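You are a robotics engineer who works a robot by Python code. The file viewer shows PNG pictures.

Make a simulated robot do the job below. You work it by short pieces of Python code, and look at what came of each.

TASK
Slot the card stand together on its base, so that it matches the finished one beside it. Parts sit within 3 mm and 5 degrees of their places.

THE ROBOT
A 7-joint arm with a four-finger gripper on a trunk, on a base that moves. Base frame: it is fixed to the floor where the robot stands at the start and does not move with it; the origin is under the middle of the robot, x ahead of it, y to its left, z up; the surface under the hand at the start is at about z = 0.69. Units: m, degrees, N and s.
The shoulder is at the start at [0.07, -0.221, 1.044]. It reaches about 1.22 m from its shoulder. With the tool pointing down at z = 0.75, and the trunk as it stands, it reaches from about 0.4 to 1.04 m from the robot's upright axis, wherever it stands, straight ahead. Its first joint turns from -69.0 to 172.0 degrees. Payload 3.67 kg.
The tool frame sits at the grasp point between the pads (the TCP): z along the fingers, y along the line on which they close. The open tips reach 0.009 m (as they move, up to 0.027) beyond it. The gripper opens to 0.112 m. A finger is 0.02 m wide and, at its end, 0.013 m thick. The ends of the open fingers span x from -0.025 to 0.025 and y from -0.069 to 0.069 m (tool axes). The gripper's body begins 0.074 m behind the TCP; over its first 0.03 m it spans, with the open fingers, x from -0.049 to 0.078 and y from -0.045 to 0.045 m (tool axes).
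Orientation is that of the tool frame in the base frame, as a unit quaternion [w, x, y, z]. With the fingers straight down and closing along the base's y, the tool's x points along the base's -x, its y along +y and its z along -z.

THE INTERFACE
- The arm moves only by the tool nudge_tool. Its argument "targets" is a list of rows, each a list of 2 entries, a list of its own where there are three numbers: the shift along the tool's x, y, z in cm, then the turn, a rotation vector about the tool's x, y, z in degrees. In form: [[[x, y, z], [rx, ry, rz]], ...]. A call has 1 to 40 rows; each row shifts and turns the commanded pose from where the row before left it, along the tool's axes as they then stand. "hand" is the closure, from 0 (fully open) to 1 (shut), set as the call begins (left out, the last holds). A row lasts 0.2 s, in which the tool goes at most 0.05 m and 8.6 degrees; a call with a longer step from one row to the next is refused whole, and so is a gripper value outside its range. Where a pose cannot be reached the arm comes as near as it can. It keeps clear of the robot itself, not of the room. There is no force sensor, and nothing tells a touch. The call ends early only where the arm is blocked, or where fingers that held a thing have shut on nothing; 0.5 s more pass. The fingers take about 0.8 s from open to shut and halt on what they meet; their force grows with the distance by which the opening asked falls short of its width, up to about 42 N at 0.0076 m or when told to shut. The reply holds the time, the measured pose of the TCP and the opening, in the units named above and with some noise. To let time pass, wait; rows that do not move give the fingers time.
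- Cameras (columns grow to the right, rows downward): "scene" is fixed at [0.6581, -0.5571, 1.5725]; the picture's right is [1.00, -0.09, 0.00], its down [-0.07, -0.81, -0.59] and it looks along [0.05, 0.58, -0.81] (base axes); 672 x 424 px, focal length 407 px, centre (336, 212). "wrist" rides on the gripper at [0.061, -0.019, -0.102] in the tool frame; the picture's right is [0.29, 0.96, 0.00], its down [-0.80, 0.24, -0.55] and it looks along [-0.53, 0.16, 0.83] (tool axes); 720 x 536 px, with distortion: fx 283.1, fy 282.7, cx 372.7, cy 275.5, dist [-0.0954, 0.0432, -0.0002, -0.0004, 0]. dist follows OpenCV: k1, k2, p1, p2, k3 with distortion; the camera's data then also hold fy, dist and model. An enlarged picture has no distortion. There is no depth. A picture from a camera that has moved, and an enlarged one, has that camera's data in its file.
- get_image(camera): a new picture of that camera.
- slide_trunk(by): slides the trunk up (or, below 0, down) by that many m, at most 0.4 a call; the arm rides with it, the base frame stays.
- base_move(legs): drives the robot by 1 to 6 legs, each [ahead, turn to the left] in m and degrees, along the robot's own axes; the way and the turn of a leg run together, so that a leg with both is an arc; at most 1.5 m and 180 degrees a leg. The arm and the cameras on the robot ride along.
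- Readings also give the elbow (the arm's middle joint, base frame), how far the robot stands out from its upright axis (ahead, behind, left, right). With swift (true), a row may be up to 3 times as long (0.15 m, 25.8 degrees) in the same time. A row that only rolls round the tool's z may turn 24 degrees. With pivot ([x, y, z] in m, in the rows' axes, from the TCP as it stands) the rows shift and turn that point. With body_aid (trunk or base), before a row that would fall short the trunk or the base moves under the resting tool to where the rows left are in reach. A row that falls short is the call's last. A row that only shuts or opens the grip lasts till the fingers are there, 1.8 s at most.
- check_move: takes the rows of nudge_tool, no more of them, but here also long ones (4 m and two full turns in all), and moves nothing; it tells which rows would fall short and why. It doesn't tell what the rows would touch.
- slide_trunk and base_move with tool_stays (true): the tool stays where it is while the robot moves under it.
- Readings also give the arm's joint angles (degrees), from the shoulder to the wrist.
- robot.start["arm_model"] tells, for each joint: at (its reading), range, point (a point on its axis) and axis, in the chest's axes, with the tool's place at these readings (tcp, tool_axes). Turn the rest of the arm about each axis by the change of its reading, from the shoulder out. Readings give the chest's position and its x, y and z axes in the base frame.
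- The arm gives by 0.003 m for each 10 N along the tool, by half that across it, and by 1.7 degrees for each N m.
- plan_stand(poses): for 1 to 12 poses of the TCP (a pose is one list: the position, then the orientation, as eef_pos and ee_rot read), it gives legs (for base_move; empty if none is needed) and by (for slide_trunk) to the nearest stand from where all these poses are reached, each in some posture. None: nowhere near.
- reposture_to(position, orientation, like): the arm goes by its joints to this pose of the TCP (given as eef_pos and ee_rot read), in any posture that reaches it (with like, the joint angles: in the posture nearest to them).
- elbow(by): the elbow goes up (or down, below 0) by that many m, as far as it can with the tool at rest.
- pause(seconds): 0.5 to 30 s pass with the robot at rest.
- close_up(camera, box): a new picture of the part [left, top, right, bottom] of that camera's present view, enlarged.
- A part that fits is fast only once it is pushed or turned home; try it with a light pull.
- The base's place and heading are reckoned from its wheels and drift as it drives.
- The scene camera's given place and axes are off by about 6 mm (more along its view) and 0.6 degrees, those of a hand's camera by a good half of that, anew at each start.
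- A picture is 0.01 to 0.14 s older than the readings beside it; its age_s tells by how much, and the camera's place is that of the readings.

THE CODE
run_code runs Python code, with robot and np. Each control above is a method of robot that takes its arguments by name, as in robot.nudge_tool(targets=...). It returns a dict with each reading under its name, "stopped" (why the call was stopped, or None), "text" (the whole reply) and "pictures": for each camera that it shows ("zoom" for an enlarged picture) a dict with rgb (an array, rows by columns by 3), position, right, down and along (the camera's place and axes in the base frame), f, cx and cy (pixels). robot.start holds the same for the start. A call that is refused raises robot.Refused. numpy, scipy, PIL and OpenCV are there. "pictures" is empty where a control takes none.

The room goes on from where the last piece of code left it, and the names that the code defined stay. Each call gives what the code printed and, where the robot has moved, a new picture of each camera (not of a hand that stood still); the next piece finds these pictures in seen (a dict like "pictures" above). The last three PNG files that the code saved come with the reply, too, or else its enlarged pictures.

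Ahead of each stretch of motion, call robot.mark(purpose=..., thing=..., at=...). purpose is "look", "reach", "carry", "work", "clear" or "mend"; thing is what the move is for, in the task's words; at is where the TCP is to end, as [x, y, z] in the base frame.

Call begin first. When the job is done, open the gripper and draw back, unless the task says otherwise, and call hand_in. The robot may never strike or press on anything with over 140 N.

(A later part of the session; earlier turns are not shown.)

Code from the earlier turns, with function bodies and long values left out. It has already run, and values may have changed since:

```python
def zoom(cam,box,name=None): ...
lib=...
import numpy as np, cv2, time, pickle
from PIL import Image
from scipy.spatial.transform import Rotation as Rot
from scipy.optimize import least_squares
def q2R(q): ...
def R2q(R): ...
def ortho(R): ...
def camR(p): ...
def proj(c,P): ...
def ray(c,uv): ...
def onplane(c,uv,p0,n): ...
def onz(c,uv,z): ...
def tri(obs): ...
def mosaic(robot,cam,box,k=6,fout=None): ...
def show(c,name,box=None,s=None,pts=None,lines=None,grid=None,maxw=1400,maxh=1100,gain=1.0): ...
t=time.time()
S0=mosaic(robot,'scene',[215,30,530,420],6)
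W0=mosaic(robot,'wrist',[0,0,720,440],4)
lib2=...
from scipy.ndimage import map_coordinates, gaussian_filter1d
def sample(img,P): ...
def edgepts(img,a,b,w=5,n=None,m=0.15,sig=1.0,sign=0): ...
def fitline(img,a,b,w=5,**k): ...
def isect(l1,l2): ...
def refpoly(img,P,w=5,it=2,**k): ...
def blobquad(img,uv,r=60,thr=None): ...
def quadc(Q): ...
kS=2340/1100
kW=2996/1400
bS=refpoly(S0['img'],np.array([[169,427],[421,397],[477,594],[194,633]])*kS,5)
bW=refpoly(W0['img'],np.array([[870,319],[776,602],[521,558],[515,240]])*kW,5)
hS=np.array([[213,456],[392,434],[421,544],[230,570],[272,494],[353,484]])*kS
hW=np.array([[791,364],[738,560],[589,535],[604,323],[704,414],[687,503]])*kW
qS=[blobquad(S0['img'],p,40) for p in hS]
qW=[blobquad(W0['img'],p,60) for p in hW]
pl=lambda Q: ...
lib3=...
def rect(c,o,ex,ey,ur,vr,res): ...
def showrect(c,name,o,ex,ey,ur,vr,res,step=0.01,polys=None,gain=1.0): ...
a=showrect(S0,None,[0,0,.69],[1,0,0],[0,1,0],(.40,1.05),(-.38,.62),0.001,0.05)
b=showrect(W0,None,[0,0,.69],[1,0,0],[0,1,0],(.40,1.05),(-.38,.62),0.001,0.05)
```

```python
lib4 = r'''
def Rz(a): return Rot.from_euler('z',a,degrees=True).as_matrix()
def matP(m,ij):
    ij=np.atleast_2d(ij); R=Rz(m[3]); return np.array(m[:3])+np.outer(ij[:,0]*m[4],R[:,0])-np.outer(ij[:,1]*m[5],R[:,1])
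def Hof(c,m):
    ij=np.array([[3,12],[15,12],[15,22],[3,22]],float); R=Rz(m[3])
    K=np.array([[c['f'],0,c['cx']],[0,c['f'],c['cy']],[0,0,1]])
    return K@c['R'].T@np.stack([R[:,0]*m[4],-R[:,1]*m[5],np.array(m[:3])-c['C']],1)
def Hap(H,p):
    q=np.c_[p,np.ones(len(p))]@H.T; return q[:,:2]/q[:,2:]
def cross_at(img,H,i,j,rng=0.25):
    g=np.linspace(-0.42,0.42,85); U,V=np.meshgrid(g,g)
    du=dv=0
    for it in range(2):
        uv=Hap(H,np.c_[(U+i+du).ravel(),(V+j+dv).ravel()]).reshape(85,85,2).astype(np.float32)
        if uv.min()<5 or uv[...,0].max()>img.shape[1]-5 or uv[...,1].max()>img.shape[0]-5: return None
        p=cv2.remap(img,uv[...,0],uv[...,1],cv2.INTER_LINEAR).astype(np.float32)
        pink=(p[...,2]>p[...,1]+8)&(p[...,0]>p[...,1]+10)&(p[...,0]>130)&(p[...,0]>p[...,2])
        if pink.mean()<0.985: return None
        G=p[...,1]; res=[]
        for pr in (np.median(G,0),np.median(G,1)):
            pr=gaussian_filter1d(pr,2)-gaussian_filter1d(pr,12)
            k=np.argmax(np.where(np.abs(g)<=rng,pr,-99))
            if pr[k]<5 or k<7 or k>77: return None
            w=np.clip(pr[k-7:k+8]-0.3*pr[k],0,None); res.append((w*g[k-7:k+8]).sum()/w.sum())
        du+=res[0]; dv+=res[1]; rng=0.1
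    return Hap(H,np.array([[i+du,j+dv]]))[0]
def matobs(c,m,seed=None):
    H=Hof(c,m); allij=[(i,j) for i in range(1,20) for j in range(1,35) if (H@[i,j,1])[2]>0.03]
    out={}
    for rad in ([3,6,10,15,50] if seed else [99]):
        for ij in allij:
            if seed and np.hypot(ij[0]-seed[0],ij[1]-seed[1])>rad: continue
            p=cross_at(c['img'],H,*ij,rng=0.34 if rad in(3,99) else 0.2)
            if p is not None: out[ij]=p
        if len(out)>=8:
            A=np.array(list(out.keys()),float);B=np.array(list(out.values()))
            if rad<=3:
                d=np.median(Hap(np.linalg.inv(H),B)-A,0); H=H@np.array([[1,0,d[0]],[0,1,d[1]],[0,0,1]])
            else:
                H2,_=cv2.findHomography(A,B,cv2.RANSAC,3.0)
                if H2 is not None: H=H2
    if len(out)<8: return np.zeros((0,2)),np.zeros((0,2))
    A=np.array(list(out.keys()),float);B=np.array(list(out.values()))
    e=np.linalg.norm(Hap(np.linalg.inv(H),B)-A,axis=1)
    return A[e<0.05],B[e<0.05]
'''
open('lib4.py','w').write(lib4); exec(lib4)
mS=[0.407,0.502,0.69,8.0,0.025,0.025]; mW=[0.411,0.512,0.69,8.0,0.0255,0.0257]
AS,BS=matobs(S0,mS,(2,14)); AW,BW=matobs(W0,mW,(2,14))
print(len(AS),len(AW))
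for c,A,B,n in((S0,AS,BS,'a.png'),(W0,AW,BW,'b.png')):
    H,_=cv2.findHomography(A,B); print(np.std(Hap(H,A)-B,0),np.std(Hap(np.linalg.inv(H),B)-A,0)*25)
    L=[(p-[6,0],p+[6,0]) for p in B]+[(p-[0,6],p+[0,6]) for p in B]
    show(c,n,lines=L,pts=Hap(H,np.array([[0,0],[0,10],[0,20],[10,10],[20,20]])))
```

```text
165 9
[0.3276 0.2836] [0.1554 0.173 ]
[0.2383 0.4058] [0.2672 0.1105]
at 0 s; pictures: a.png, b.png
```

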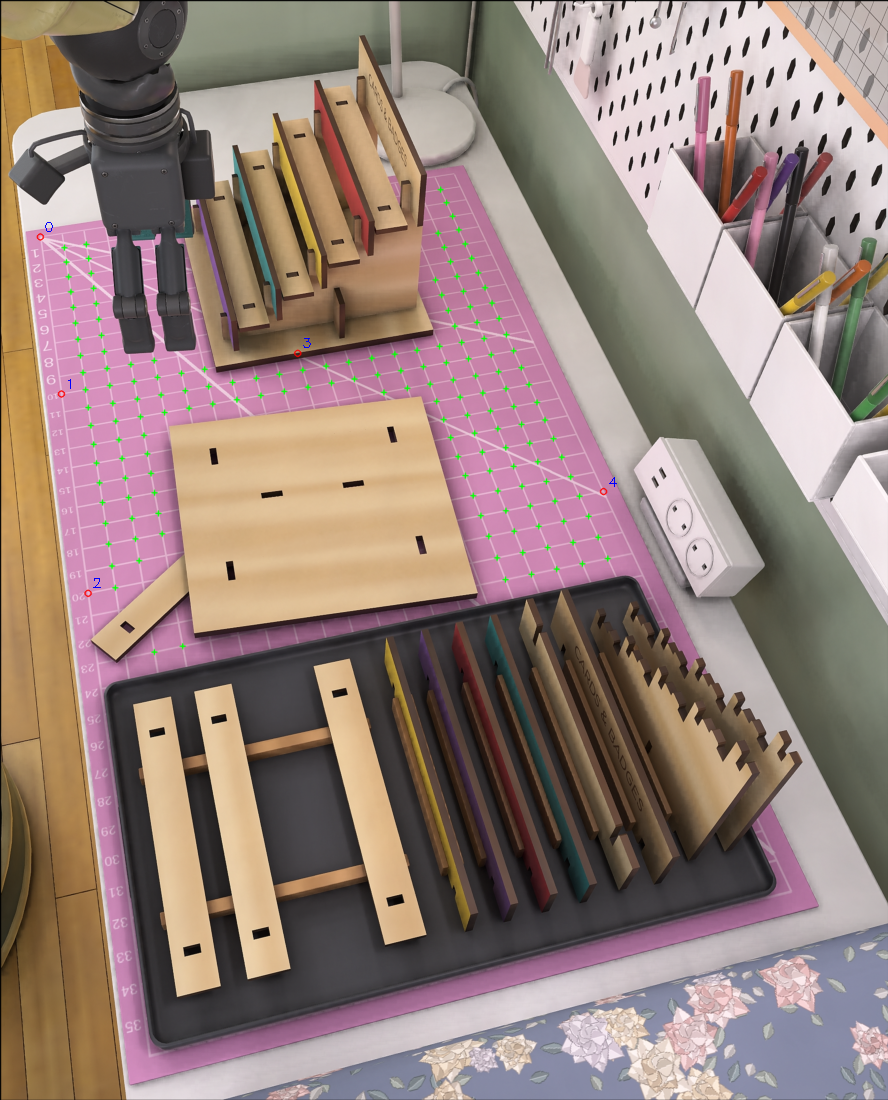

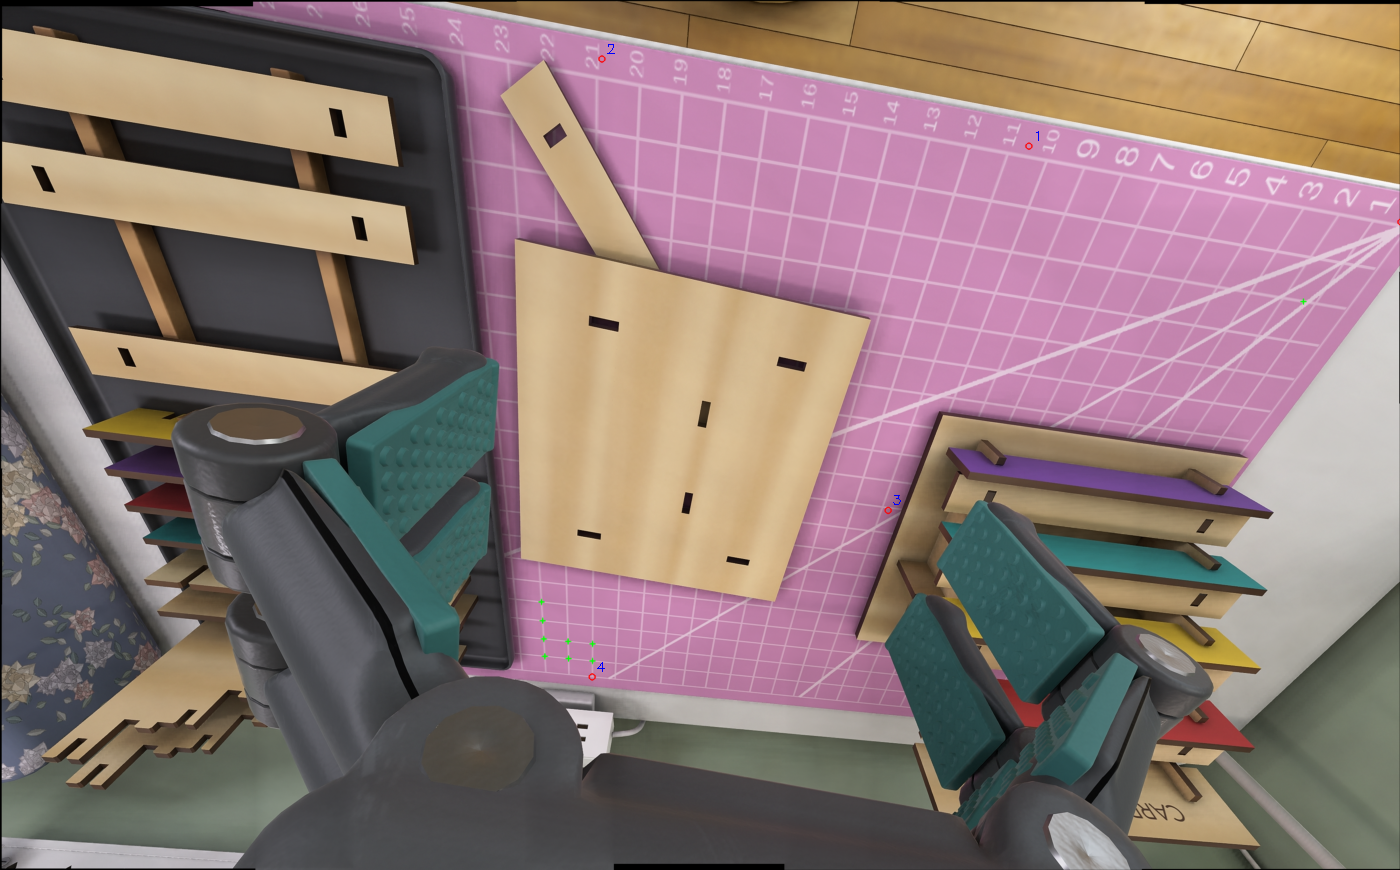

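```python
r=least_squares(lambda p:(proj(S0,matP([p[0],p[1],.69,p[2],p[3],p[4]],AS))-BS).ravel(),[.407,.502,8,.025,.025]); print(r.x)
man=np.array([[0,20],[0,10],[20,20],[0,0]]); mp=np.array([[640,87],[1039,159],[612,677],[1402,226]])*kW
r=least_squares(lambda p:(proj(W0,matP([p[0],p[1],.69,p[2],p[3],p[4]],man))-mp).ravel(),[.407,.502,8,.025,.025]); print(r.x,r.fun)
p=r.x; mW=[p[0],p[1],.69,p[2],p[3],p[4]]
AW,BW=matobs(W0,mW,(2,14)); print(len(AW))
H,_=cv2.findHomography(AW,BW); print(np.std(Hap(H,AW)-BW,0),np.std(Hap(np.linalg.inv(H),BW)-AW,0)*25)
L=[(p-[6,0],p+[6,0]) for p in BW]+[(p-[0,6],p+[0,6]) for p in BW]
show(W0,'a.png',lines=L,pts=Hap(H,np.array([[0,0],[0,10],[0,20],[10,10],[20,20]])))
```

```text
[0.4078 0.5021 8.3065 0.0248 0.0248]
[0.4075 0.5125 8.7028 0.0252 0.0251] [-4.6499 -2.0196  5.7407  2.3391  4.2964  0.1732 -3.4044 -0.3069]
179
[0.4432 0.4299] [0.1703 0.1647]
at 0 s; pictures: a.png
```

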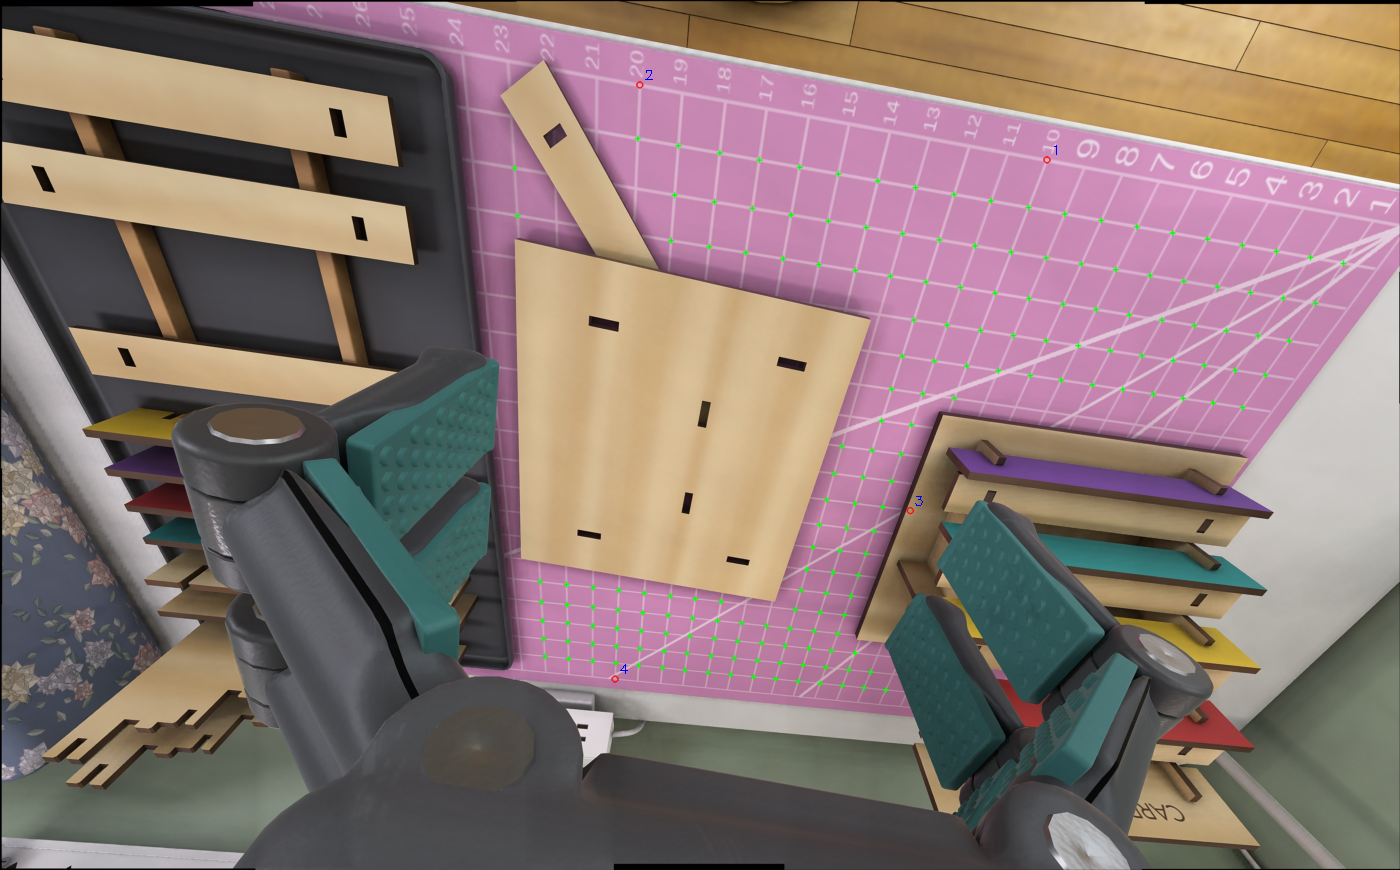

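```python
lib5 = r'''
from scipy.sparse import lil_matrix
def rv(v): return Rot.from_rotvec(v).as_matrix()
def setcam(c,d,n=None):
    C=c['C0']+c['R0']@d[:3]; R=c['R0']@rv(d[3:])
    if n is not None: C=C+n[:3]; R=rv(n[3:])@R
    c['C']=C; c['R']=R; return c
def BA(S,Ws,cal,sp=0.0003,sr=0.0006,extra=None):
    x0=np.r_[cal['mat'],cal['dS'],cal['dW'],cal['oi'],cal['oj'],np.concatenate([w.get('n',np.zeros(6)) for w in Ws])]
    def un(x): return x[:6],x[6:12],x[12:18],x[18:39],x[39:75],x[75:].reshape(-1,6)
    def mp(m,oi,oj,A):
        I=A.astype(int); return matP(m,A+np.c_[oi[I[:,0]],oj[I[:,1]]])
    def f(x,parts=False):
        m,dS,dW,oi,oj,N=un(x); r=[]
        setcam(S,dS); r.append((proj(S,mp(m,oi,oj,S['A']))-S['B']).ravel()/0.2)
        for w,n in zip(Ws,N):
            setcam(w,dW,n); P=mp(m,oi,oj,w['A']); sc=0.15+0.00004*w['f']/np.linalg.norm(P-w['C'],axis=1)
            r.append(((proj(w,P)-w['B'])/sc[:,None]).ravel())
        if parts: return r
        r=[np.sign(a)*np.sqrt(8*(np.sqrt(1+a*a/4)-1)) for a in r]
        r+=[dS[:3]/[.004,.004,.008],dS[3:]/0.007,dW[:3]/[.002,.002,.004],dW[3:]/0.004,oi/0.008,oj/0.008,(N/np.r_[[sp]*3,[sr]*3]).ravel(),[(m[2]-.69)/0.004],[(m[4]-m[5])/0.0002]]
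        if extra: r.append(extra())
        return np.concatenate(r)
    s=least_squares(f,x0,x_scale=np.r_[[.001]*3,.1,1e-4,1e-4,[.001]*12,[.01]*57,[.001]*(6*len(Ws))],diff_step=None,method='lm')
    m,dS,dW,oi,oj,N=un(s.x); r=f(s.x,True)
    for w,n in zip(Ws,N): w['n']=n
    cov=np.linalg.inv(s.jac.T@s.jac); sd=np.sqrt(np.diag(cov))
    print('mat',m[:4],m[4:]*1000,'sd',sd[:4]); print('dS',dS[:3]*1000,np.degrees(dS[3:])); print('dW',dW[:3]*1000,np.degrees(dW[3:]),'sd',sd[12:15]*1000,np.degrees(sd[15:18]))
    print('rms',np.array([a.std() for a in r]))
    for n in N: print('  n',np.round(n[:3]*1000,2),np.round(np.degrees(n[3:]),3))
    return dict(mat=m,dS=dS,dW=dW,oi=oi,oj=oj)
'''
open('lib5.py','w').write(lib5); exec(lib5)
S0['A'],S0['B']=AS,BS; W0['A'],W0['B']=AW,BW
cal=dict(mat=np.array([.4078,.505,.69,8.5,.025,.025]),dS=np.zeros(6)+1e-4,dW=np.zeros(6)+1e-4,oi=np.zeros(21),oj=np.zeros(36))
cal=BA(S0,[W0],cal)
for a,b in zip(bS,bW): print('corner',tri([(S0,a),(W0,b)]))
for a,b in zip(qS,qW): print('hole',tri([(S0,quadc(a)),(W0,quadc(b))]))
print(robot.start['text'], robot.start['eef_pos'], robot.start['ee_rot'])
```

```text
mat [0.4104 0.5105 0.6913 8.501 ] [25.0403 24.9517] sd [0.0032 0.0039 0.0031 0.181 ]
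dS [ 2.3158 -7.8848 -9.0628] [-0.093   0.2043 -0.2263]
dW [-0.9585 -1.9105  4.2708] [-0.0334 -0.0821  0.139 ] sd [1.889  1.7961 2.9393] [0.035  0.1039 0.1513]
rms [0.0978 0.2312]
  n [-0.02 -0.03 -0.04] [ 0.    -0.001 -0.004]
corner (array([0.5602, 0.1943, 0.71  ]), [np.float64(6.077653570842589e-06), np.float64(6.07765357079534e-06)])
corner (array([0.816 , 0.2172, 0.7044]), [np.float64(7.275715298104333e-06), np.float64(7.275715298028314e-06)])
corner (array([ 0.837 , -0.019 ,  0.7002]), [np.float64(2.234990160233084e-05), np.float64(2.2349901602189834e-05)])
corner (array([ 0.5812, -0.0419,  0.7059]), [np.float64(6.436684253491717e-06), np.float64(6.4366842535296345e-06)])
hole (array([0.6035, 0.1535, 0.7083]), [np.float64(2.090183342561317e-05), np.float64(2.0901833425730354e-05)])
hole (array([0.7804, 0.1693, 0.7047]), [np.float64(4.3840069426398916e-05), np.float64(4.384006942634535e-05)])
hole (array([0.7924, 0.0367, 0.7022]), [np.float64(1.3645111899502699e-05), np.float64(1.3645111899517615e-05)])
hole (array([0.6153, 0.0207, 0.7061]), [np.float64(1.9716054649193796e-05), np.float64(1.97160546493724e-05)])
hole (array([0.6575, 0.1038, 0.7065]), [np.float64(3.550873532399868e-06), np.float64(3.550873532634183e-06)])
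hole (array([0.7361, 0.1108, 0.7048]), [np.float64(4.5461915316503205e-05), np.float64(4.54619153163848e-05)])
t: 0.0
eef_pos: [0.5799, 0.0975, 0.9963]
ee_rot: [0.001, 0.0, 1.0, -0.001]
grip_width: 0.1121
joint angles: [156.8, -3.7, 36.4, 111.3, -14.3, -48.6, 44.8]
elbow: [0.2993, -0.1637, 1.5089]
trunk travel left (down, up): [-0.492, 0.348]
robot x, y, heading: [-0.0003, -0.0017, -0.0]
stands out: [0.649, 0.28, 0.3, 0.3]
chest position: [0.0009, 0.0001, 1.0439]
chest axes: [[1.0, 0.0, -0.0001], [0.0, 1.0, 0.0001], [0.0001, -0.0001, 1.0]] [0.5799, 0.0975, 0.9963] [0.001, 0.0, 1.0, -0.001]
at 0 s; pictures: none, as the robot has not moved
```

```python
show(S0,'a.png',[380,380,950,820],grid=50,gain=1.2)
show(S0,'b.png',[380,50,950,490],grid=50,gain=1.2)
show(W0,'c.png',[1800,850,2780,1850],grid=100,gain=1.2)
```

```text
at 0 s; pictures: a.png, b.png, c.png
```

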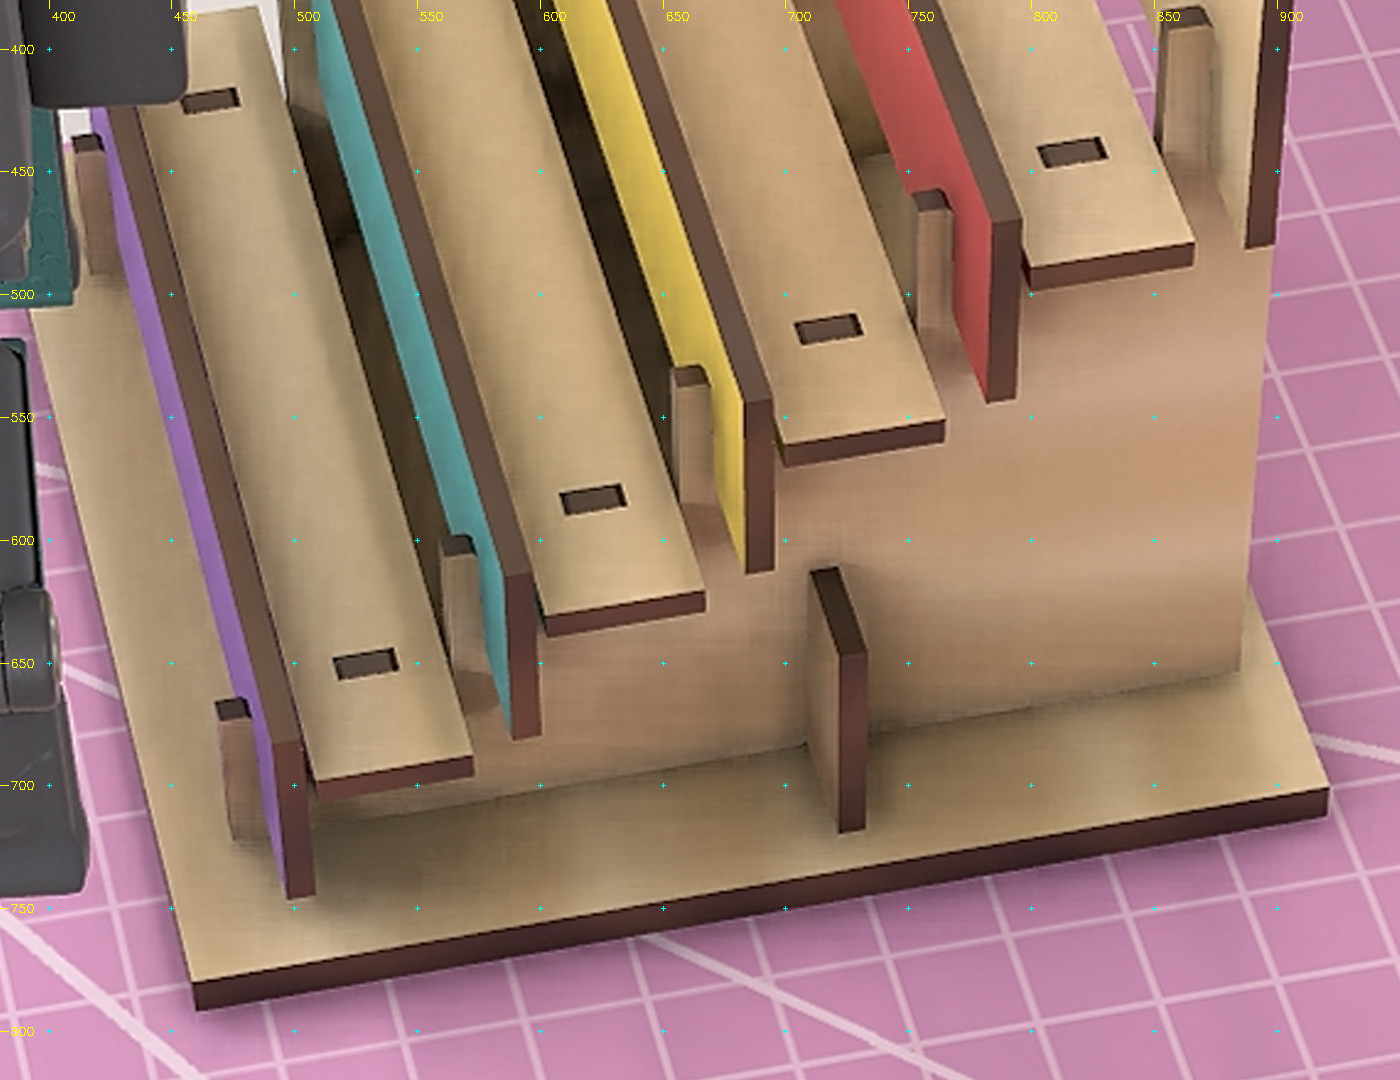

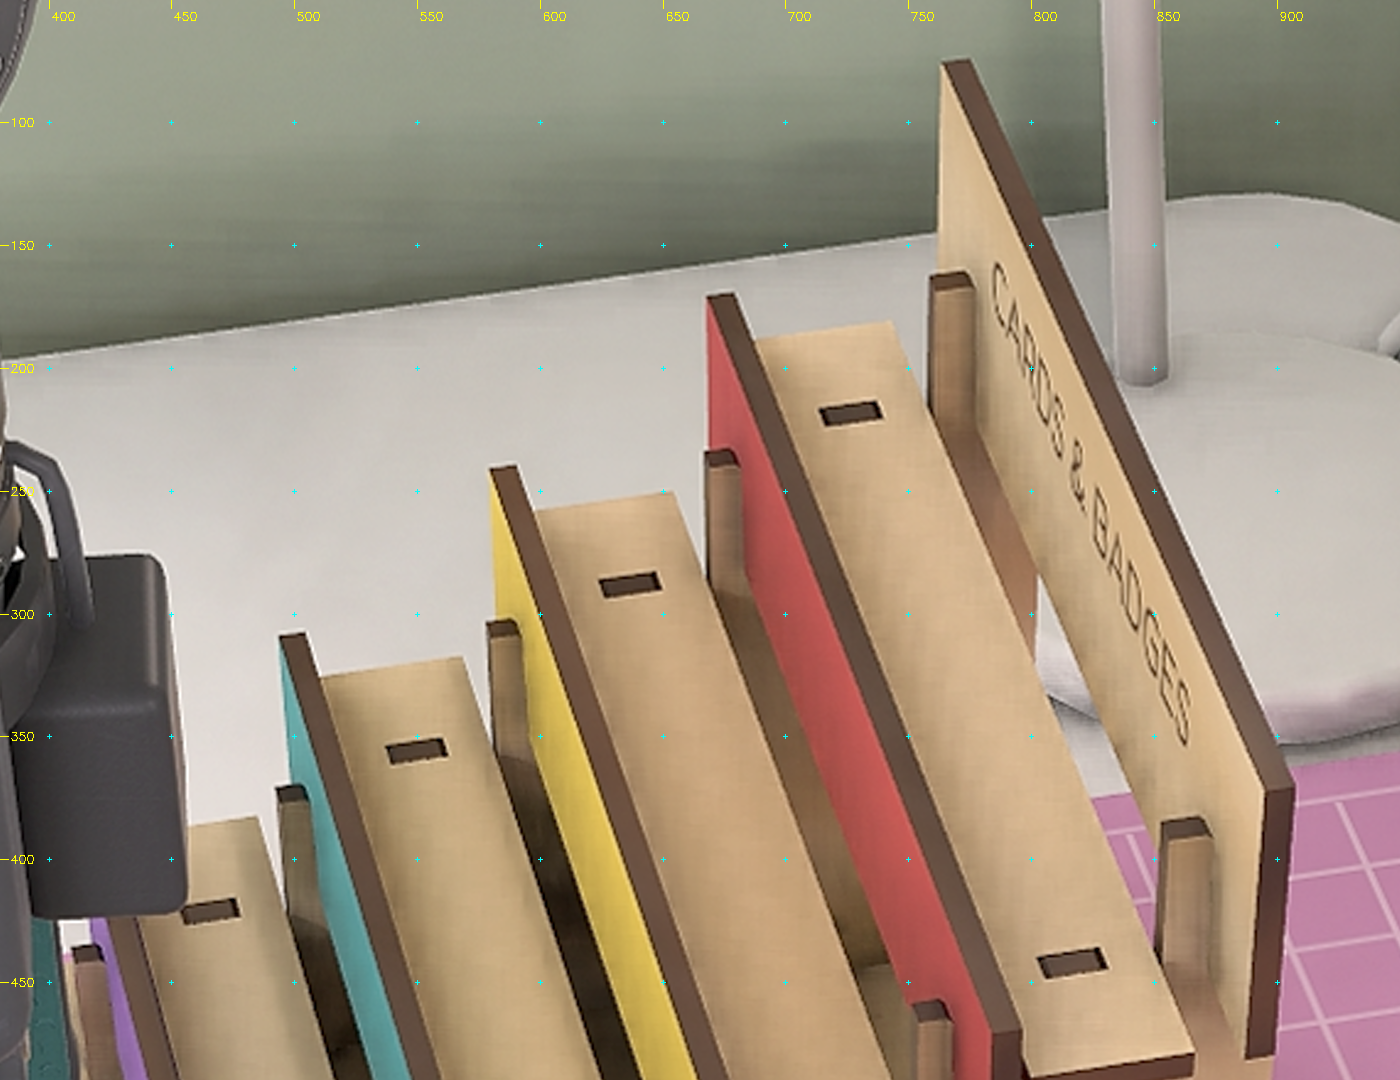

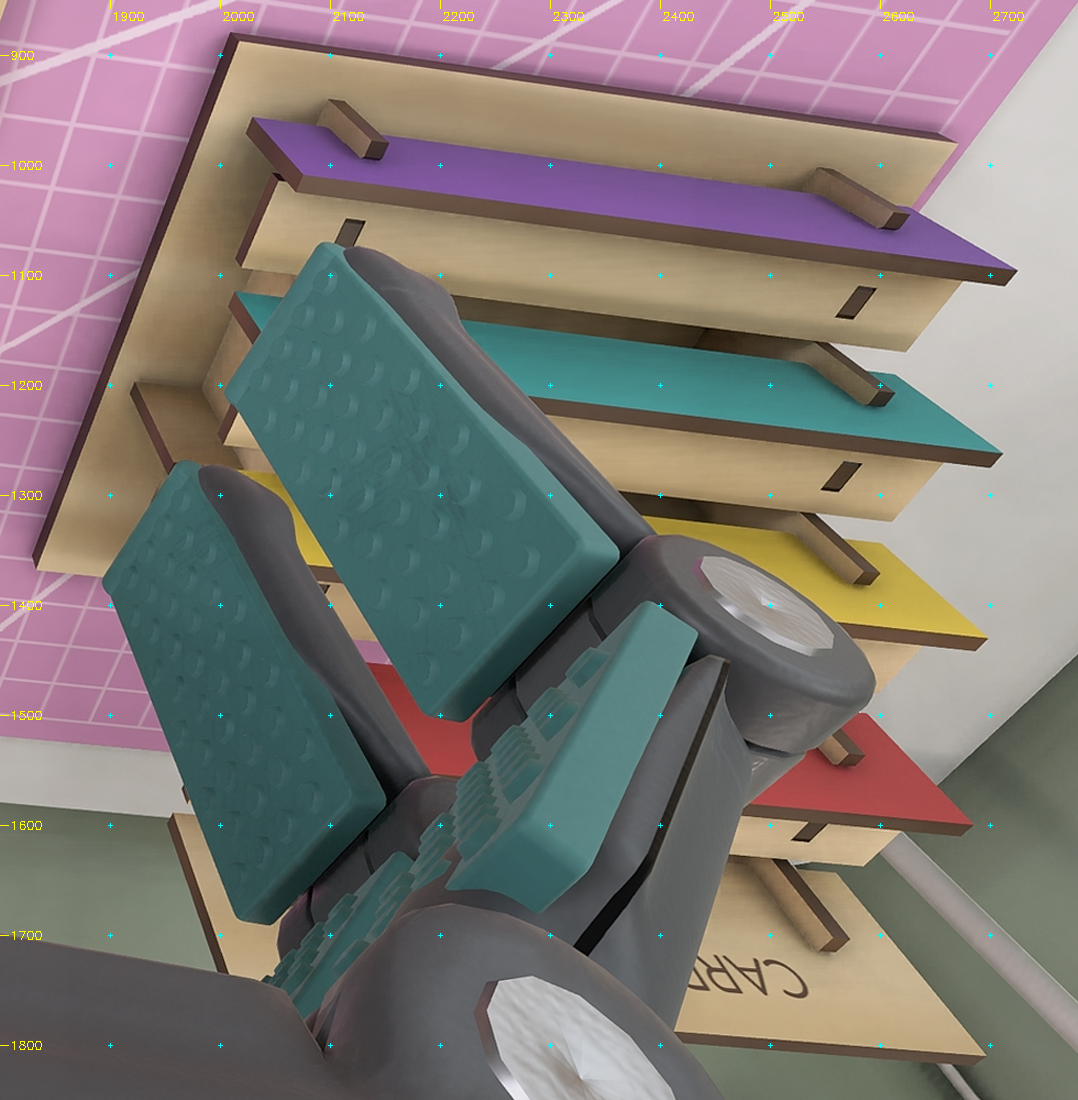

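```python
fa=lambda p:np.array(p)/(1400/570)+[380,380]; fb=lambda p:np.array(p)/(1400/570)+[380,50]; fc=lambda p:np.array(p)/1.1+[1800,850]
I=S0['img'];J=W0['img']
l1=fitline(I,fa([193,982]),fa([1329,787]),3); l2=fitline(I,fa([193,982]),fa([35,320]),3); l3=fitline(I,fa([1329,787]),fa([1252,592]),3)
k1=fitline(J,fc([238,42]),fc([39,569]),3); k2=fitline(J,fc([238,42]),fc([956,143]),3); k3=fitline(J,fc([39,569]),fc([103,576]),3)
P0,e=tri([(S0,isect(l1,l2)),(W0,isect(k1,k2))]); P1,e1=tri([(S0,isect(l1,l3)),(W0,isect(k1,k3))]); print(P0,P1,e,e1,np.linalg.norm(P1-P0))
yawM=np.degrees(np.arctan2(*(P1-P0)[[1,0]])); RM=Rz(yawM); OM=(P0+P1)/2+RM[:,1]*0.12845; print(yawM,OM)
toM=lambda P:np.round((np.atleast_2d(P)-OM)@RM*1000,2)
def T2(a,b,n):
    P,e=tri([(S0,a),(W0,b)]); print(n,toM(P),round(e[0]*1000,2)); return P
T2(fb([278,636]),fc([1002,453]),'teal top front far')
T2(fb([488,468]),fc([987,638]),'yellow')
T2(fb([706,296]),fc([972,826]),'red')
T2(fb([941,62]),fc([985,1055]),'header')
T2(fb([257,818]),fc([906,351]),'shelf1 back far')
T2(fb([462,657]),fc([892,521]),'shelf2 back far')
T2(fb([891,321]),fc([869,866]),'shelf4 back far')
T2(fb([210,911]),fc([856,302]),'hole1')
T2(fb([416,751]),fc([841,476]),'hole2')
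T2(fa([839,833]),fc([134,381]),'brace bottom front near')
T2(fa([287,899]),fc([253,117]),'purple bottom front near')
T2(fa([272,743]),fc([301,177]),'purple top front near')
showrect(S0,'a.png',OM-RM[:,1]*0.092,RM[:,0],[0,0,1],(-.125,.125),(-.01,.20),0.0002,0.01,gain=1.2)
showrect(S0,'b.png',OM-RM[:,1]*0.1185,RM[:,0],[0,0,1],(-.125,.125),(-.01,.22),0.0002,0.01,gain=1.2)
```

```text
[0.6079 0.2799 0.7   ] [0.8424 0.3148 0.7001] [np.float64(5.380647253444639e-05), np.float64(5.380647253429455e-05)] [np.float64(1.360722888511022e-05), np.float64(1.3607228885069242e-05)] 0.2370771136971207
8.463852828056144 [0.7063 0.4244 0.7   ]
teal top front far [[-49.51 118.09  85.21]] 0.01
yellow [[ -2.3  117.69 119.18]] 0.11
red [[ 44.94 116.92 153.26]] 0.02
header [[ 94.61 118.35 197.7 ]] 0.12
shelf1 back far [[-57.4  119.31  38.69]] 0.28
shelf2 back far [[ -9.86 119.29  72.55]] 0.2
shelf4 back far [[ 85.21 120.93 139.55]] 0.73
hole1 [[-73.02  89.97  38.87]] 0.0
hole2 [[-25.9   89.07  73.13]] 0.04
brace bottom front near [[  17.07 -118.4     0.04]] 0.13
purple bottom front near [[ -96.67 -118.03    7.85]] 0.05
purple top front near [[ -96.65 -119.86   53.11]] 0.17
at 0 s; pictures: a.png, b.png
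```

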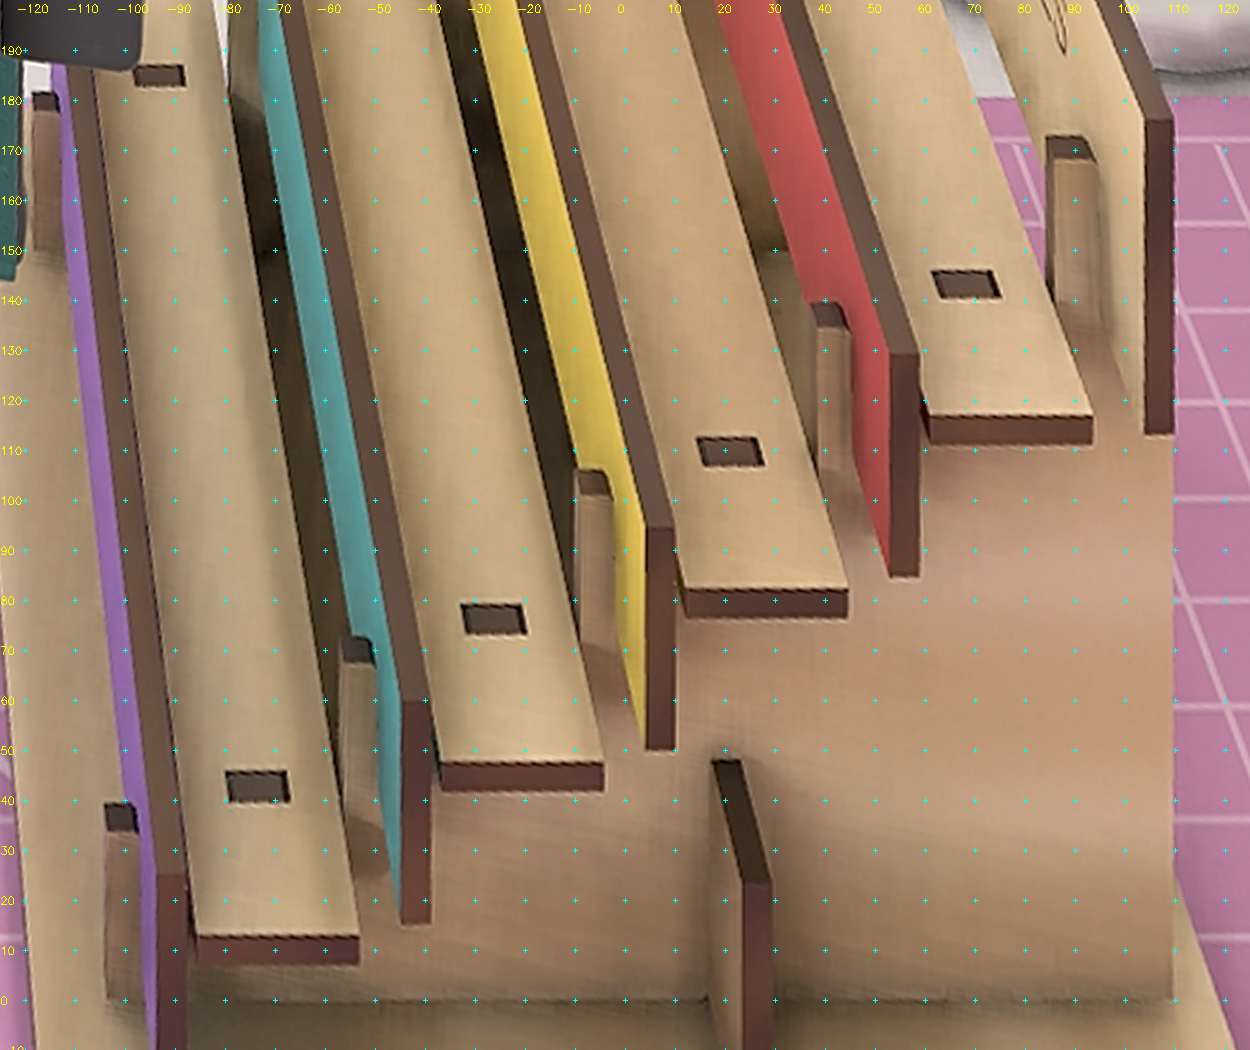

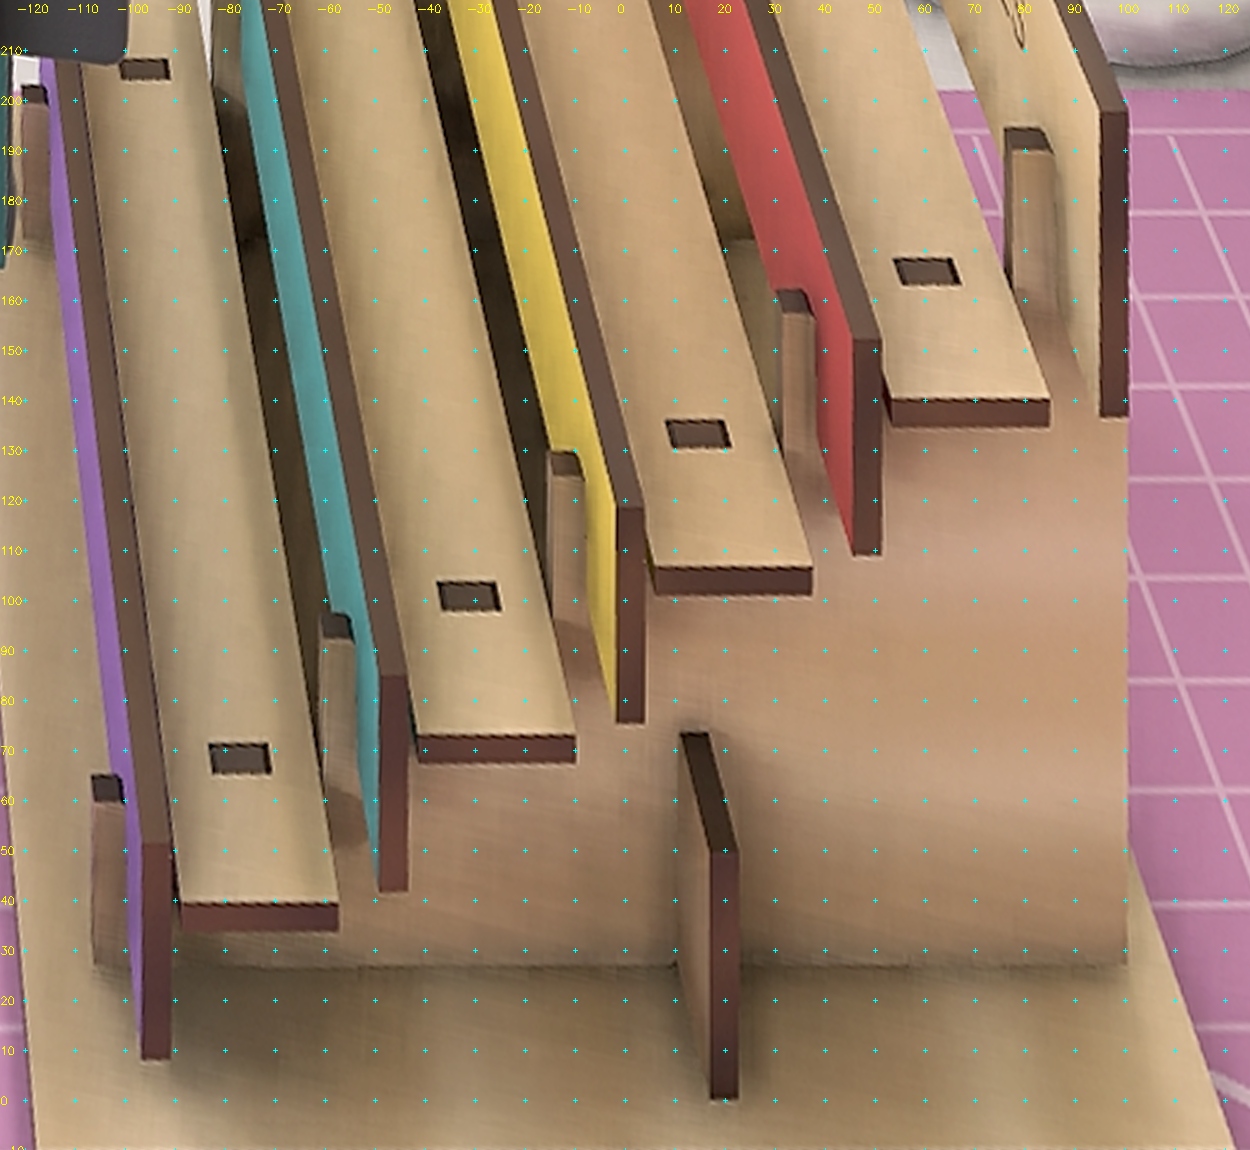

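```python
show(S0,'a.png',[1180,1270,1730,1900],grid=50,gain=1.4,s=2)
show(S0,'b.png',[790,1230,1470,2000],grid=50,gain=1.4,s=1.6)
show(W0,'c.png',[60,840,660,1720],grid=50,gain=1.3,s=1.4)
```

```text
at 0 s; pictures: a.png, b.png, c.png
```

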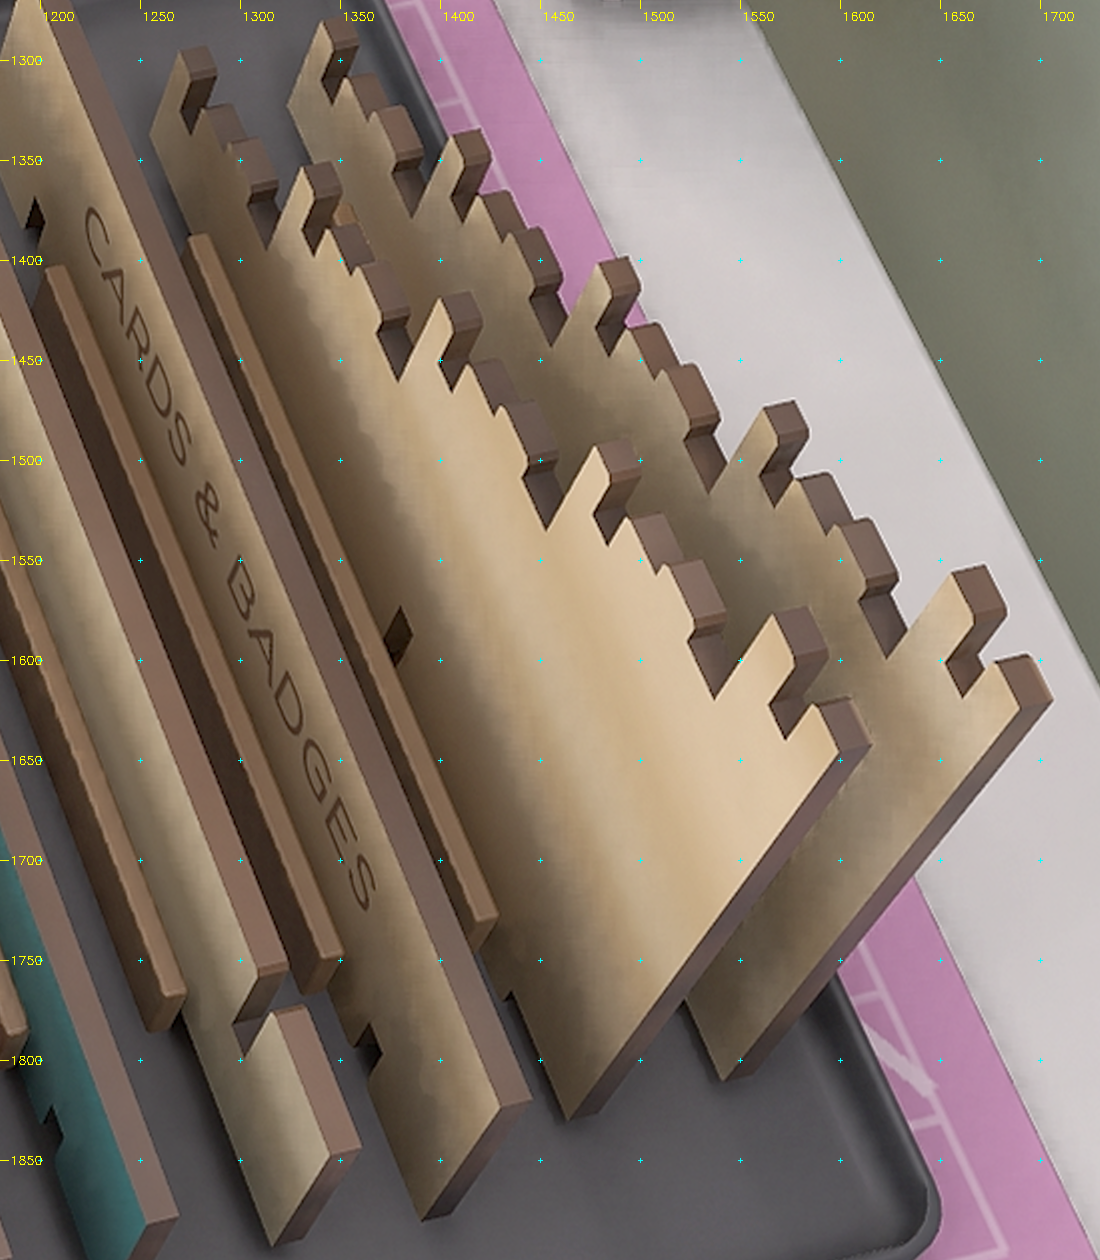

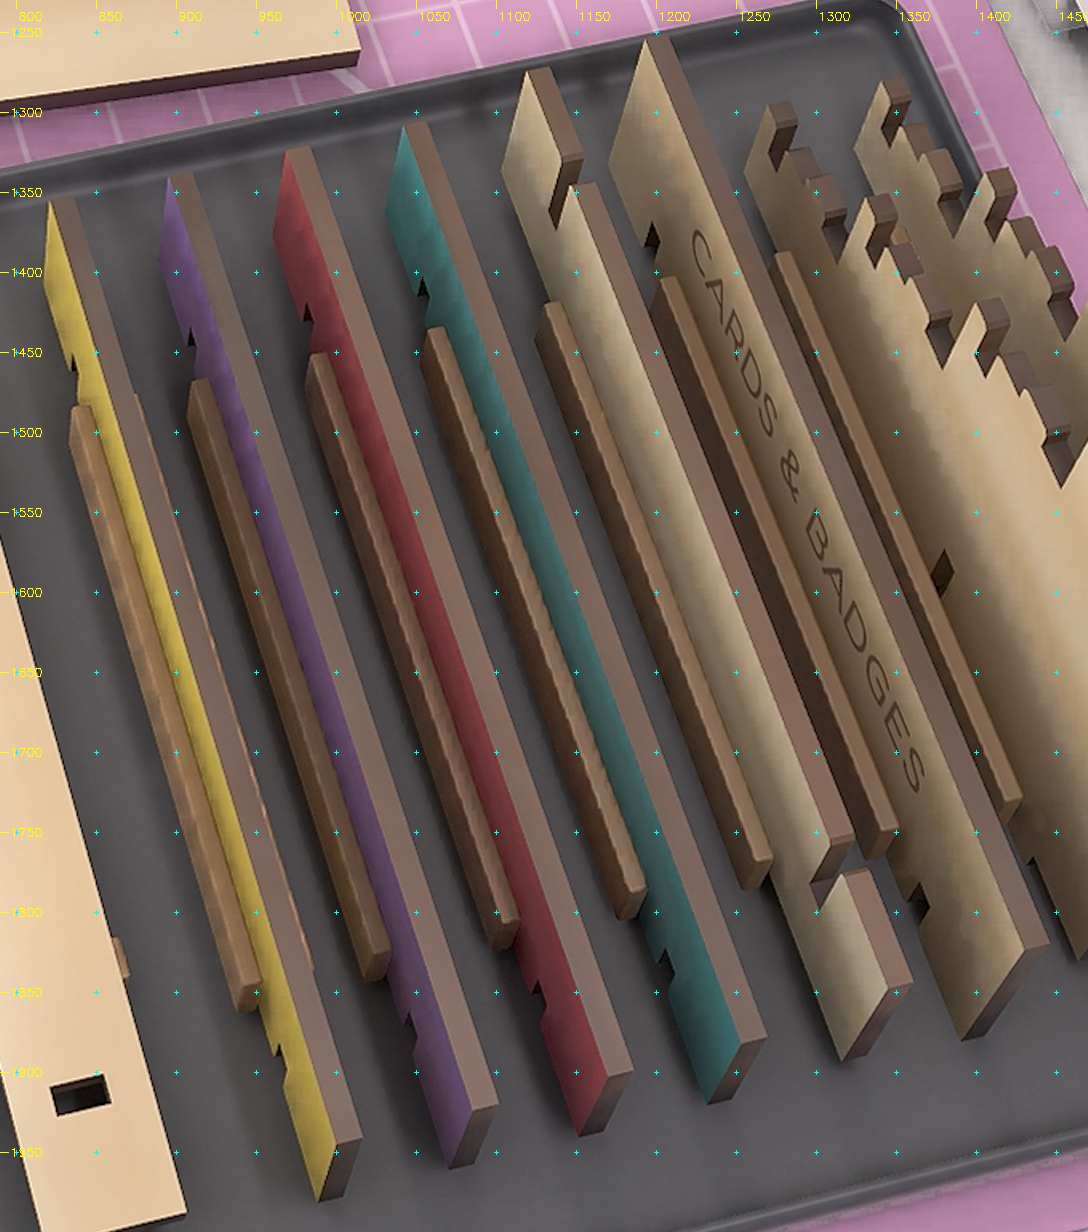

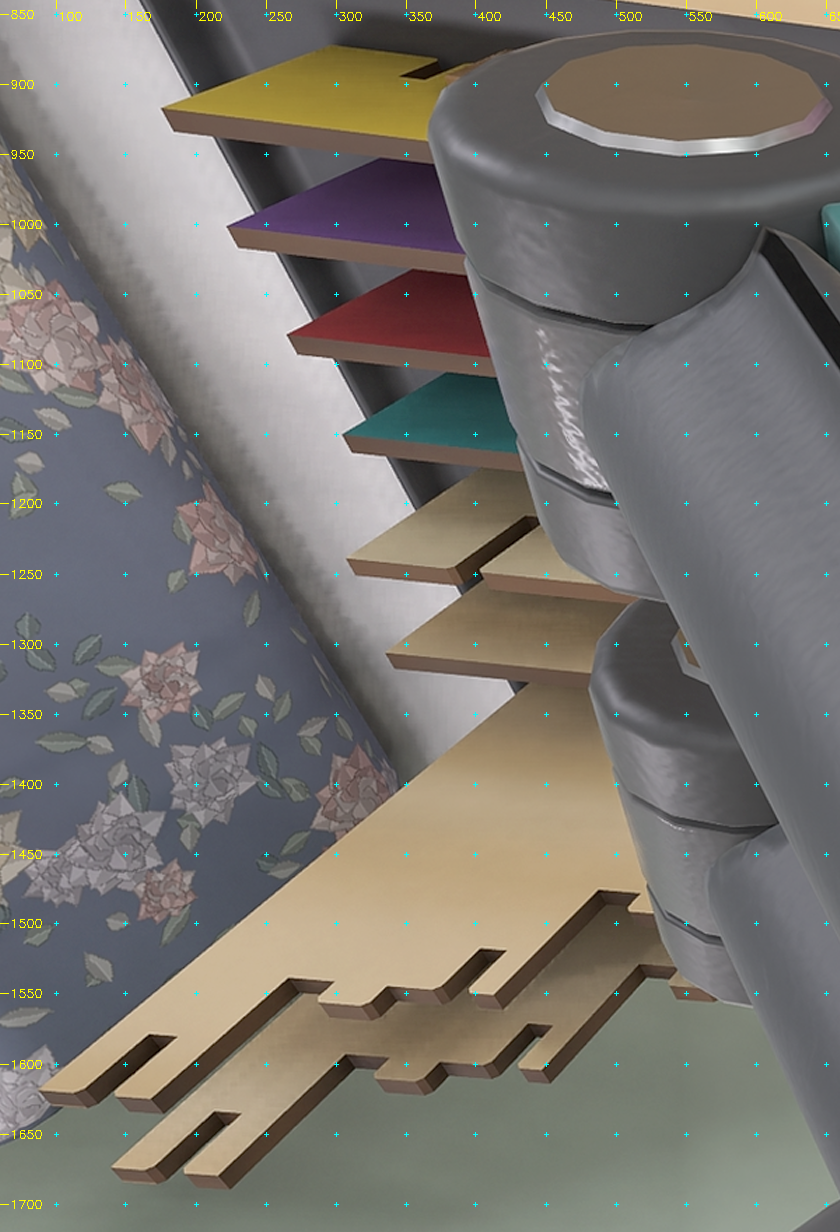

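```python
fa=lambda p:np.array(p)/2+[1180,1270]; fb=lambda p:np.array(p)/1.6+[790,1230]; fc=lambda p:np.array(p)/1.4+[60,840]
near={'yellow':(fb([335,1144]),fc([161,108]),fb([50,202]),fb([319,1203])),
'purple':(fb([472,1109]),fc([227,226]),fb([169,177]),fb([450,1170])),
'red':(fb([607,1075]),fc([287,334]),fb([286,151]),fb([579,1138])),
'teal':(fb([741,1042]),fc([342,434]),fb([403,126]),fb([707,1105])),
'brace':(fb([888,988]),fc([346,559]),fb([527,71]),fb([842,1062])),
'header':(fb([1025,950]),fc([386,653]),fb([646,40]),fb([963,1042]))}
RK={}
for k,(a,b,c,d) in near.items():
    P,e=tri([(S0,a),(W0,b)]); Q=onz(S0,c,P[2])[0]; dd=Q-P; yaw=np.degrees(np.arctan2(-dd[0],dd[1]))
    Bm=onplane(S0,d,P,dd)[0]
    print(k,P,round(e[0]*1000,2),Q,np.linalg.norm(dd),yaw,(Bm-P)@Rz(yaw)); RK[k]=(P,Q)
for k,a,b,a2,b2,d,d2 in [('s1',fa([838,753]),fc([39,1087]),fa([595,447]),fc([496,992]),fa([568,1121]),fa([149,134])),('s2',fa([1020,709]),fc([111,1166]),fa([763,407]),fc([544,1069]),fa([722,1081]),fa([286,104]))]:
    P,e=tri([(S0,a),(W0,b)]); Q,e2=tri([(S0,a2),(W0,b2)]); Bm=onplane(S0,d,P,Rz(8.4)[:,1])[0]; F=onz(S0,d2,Bm[2])[0]
    print(k,P,Q,e[0],e2[0],(Q-P)@Rz(8.4),Bm,(Bm-P)@Rz(8.4),(F-Bm)@Rz(8.4)); RK[k]=(P,Bm,F)
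P,Bm,F=RK['s1']; ea=(Bm-F)/np.linalg.norm(Bm-F); ez=P-Bm; ez-=ea*(ez@ea); ez/=np.linalg.norm(ez)
showrect(S0,'a.png',Bm-ea*0.1095,ea,ez,(-.115,.12),(-.015,.18),0.00018,0.01,gain=1.3)
showrect(W0,'b.png',Bm-ea*0.1095,ea,ez,(0,.12),(.09,.18),0.00012,0.01,gain=1.3)
```

```text
yellow [ 0.7805 -0.3135  0.7387] 0.15 [ 0.7456 -0.0798  0.7387] 0.2362808187901277 8.495283679952253 [ 0.0006  0.     -0.044 ]
purple [ 0.8108 -0.3088  0.7387] 0.04 [ 0.7758 -0.0753  0.7387] 0.23611049480808693 8.506227370015992 [ 0.0006 -0.     -0.0445]
red [ 0.841  -0.3042  0.7387] 0.03 [ 0.8059 -0.0704  0.7387] 0.23641896205309978 8.521374673431358 [ 0.0006  0.     -0.0451]
teal [ 0.8713 -0.2997  0.7388] 0.02 [ 0.8363 -0.0658  0.7388] 0.23657506414834048 8.51577805342115 [ 0.0003  0.     -0.0441]
brace [ 0.9019 -0.2953  0.7531] 0.17 [ 0.8667 -0.061   0.7531] 0.2369255305086585 8.53305689910562 [ 0.0001  0.     -0.0501]
header [ 0.9323 -0.2908  0.7563] 0.12 [ 0.8972 -0.0565  0.7563] 0.23689871920798777 8.510119832178052 [ 0.0006  0.     -0.0618]
s1 [ 0.9609 -0.2776  0.8711] [ 0.9506 -0.2072  0.8371] 9.658632124441667e-05 2.980330310618263e-05 [ 0.0001  0.0712 -0.0339] [ 0.9609 -0.2776  0.7039] [-0.     -0.     -0.1672] [-0.0004  0.2134  0.    ]
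s2 [ 0.9913 -0.2731  0.8713] [ 0.981  -0.2024  0.8375] 5.212955921449646e-05 4.947104850386638e-05 [ 0.0001  0.0714 -0.0338] [ 0.9907 -0.2732  0.7049] [-0.0006 -0.     -0.1664] [-0.0006  0.213   0.    ]
at 0 s; pictures: a.png, b.png
```

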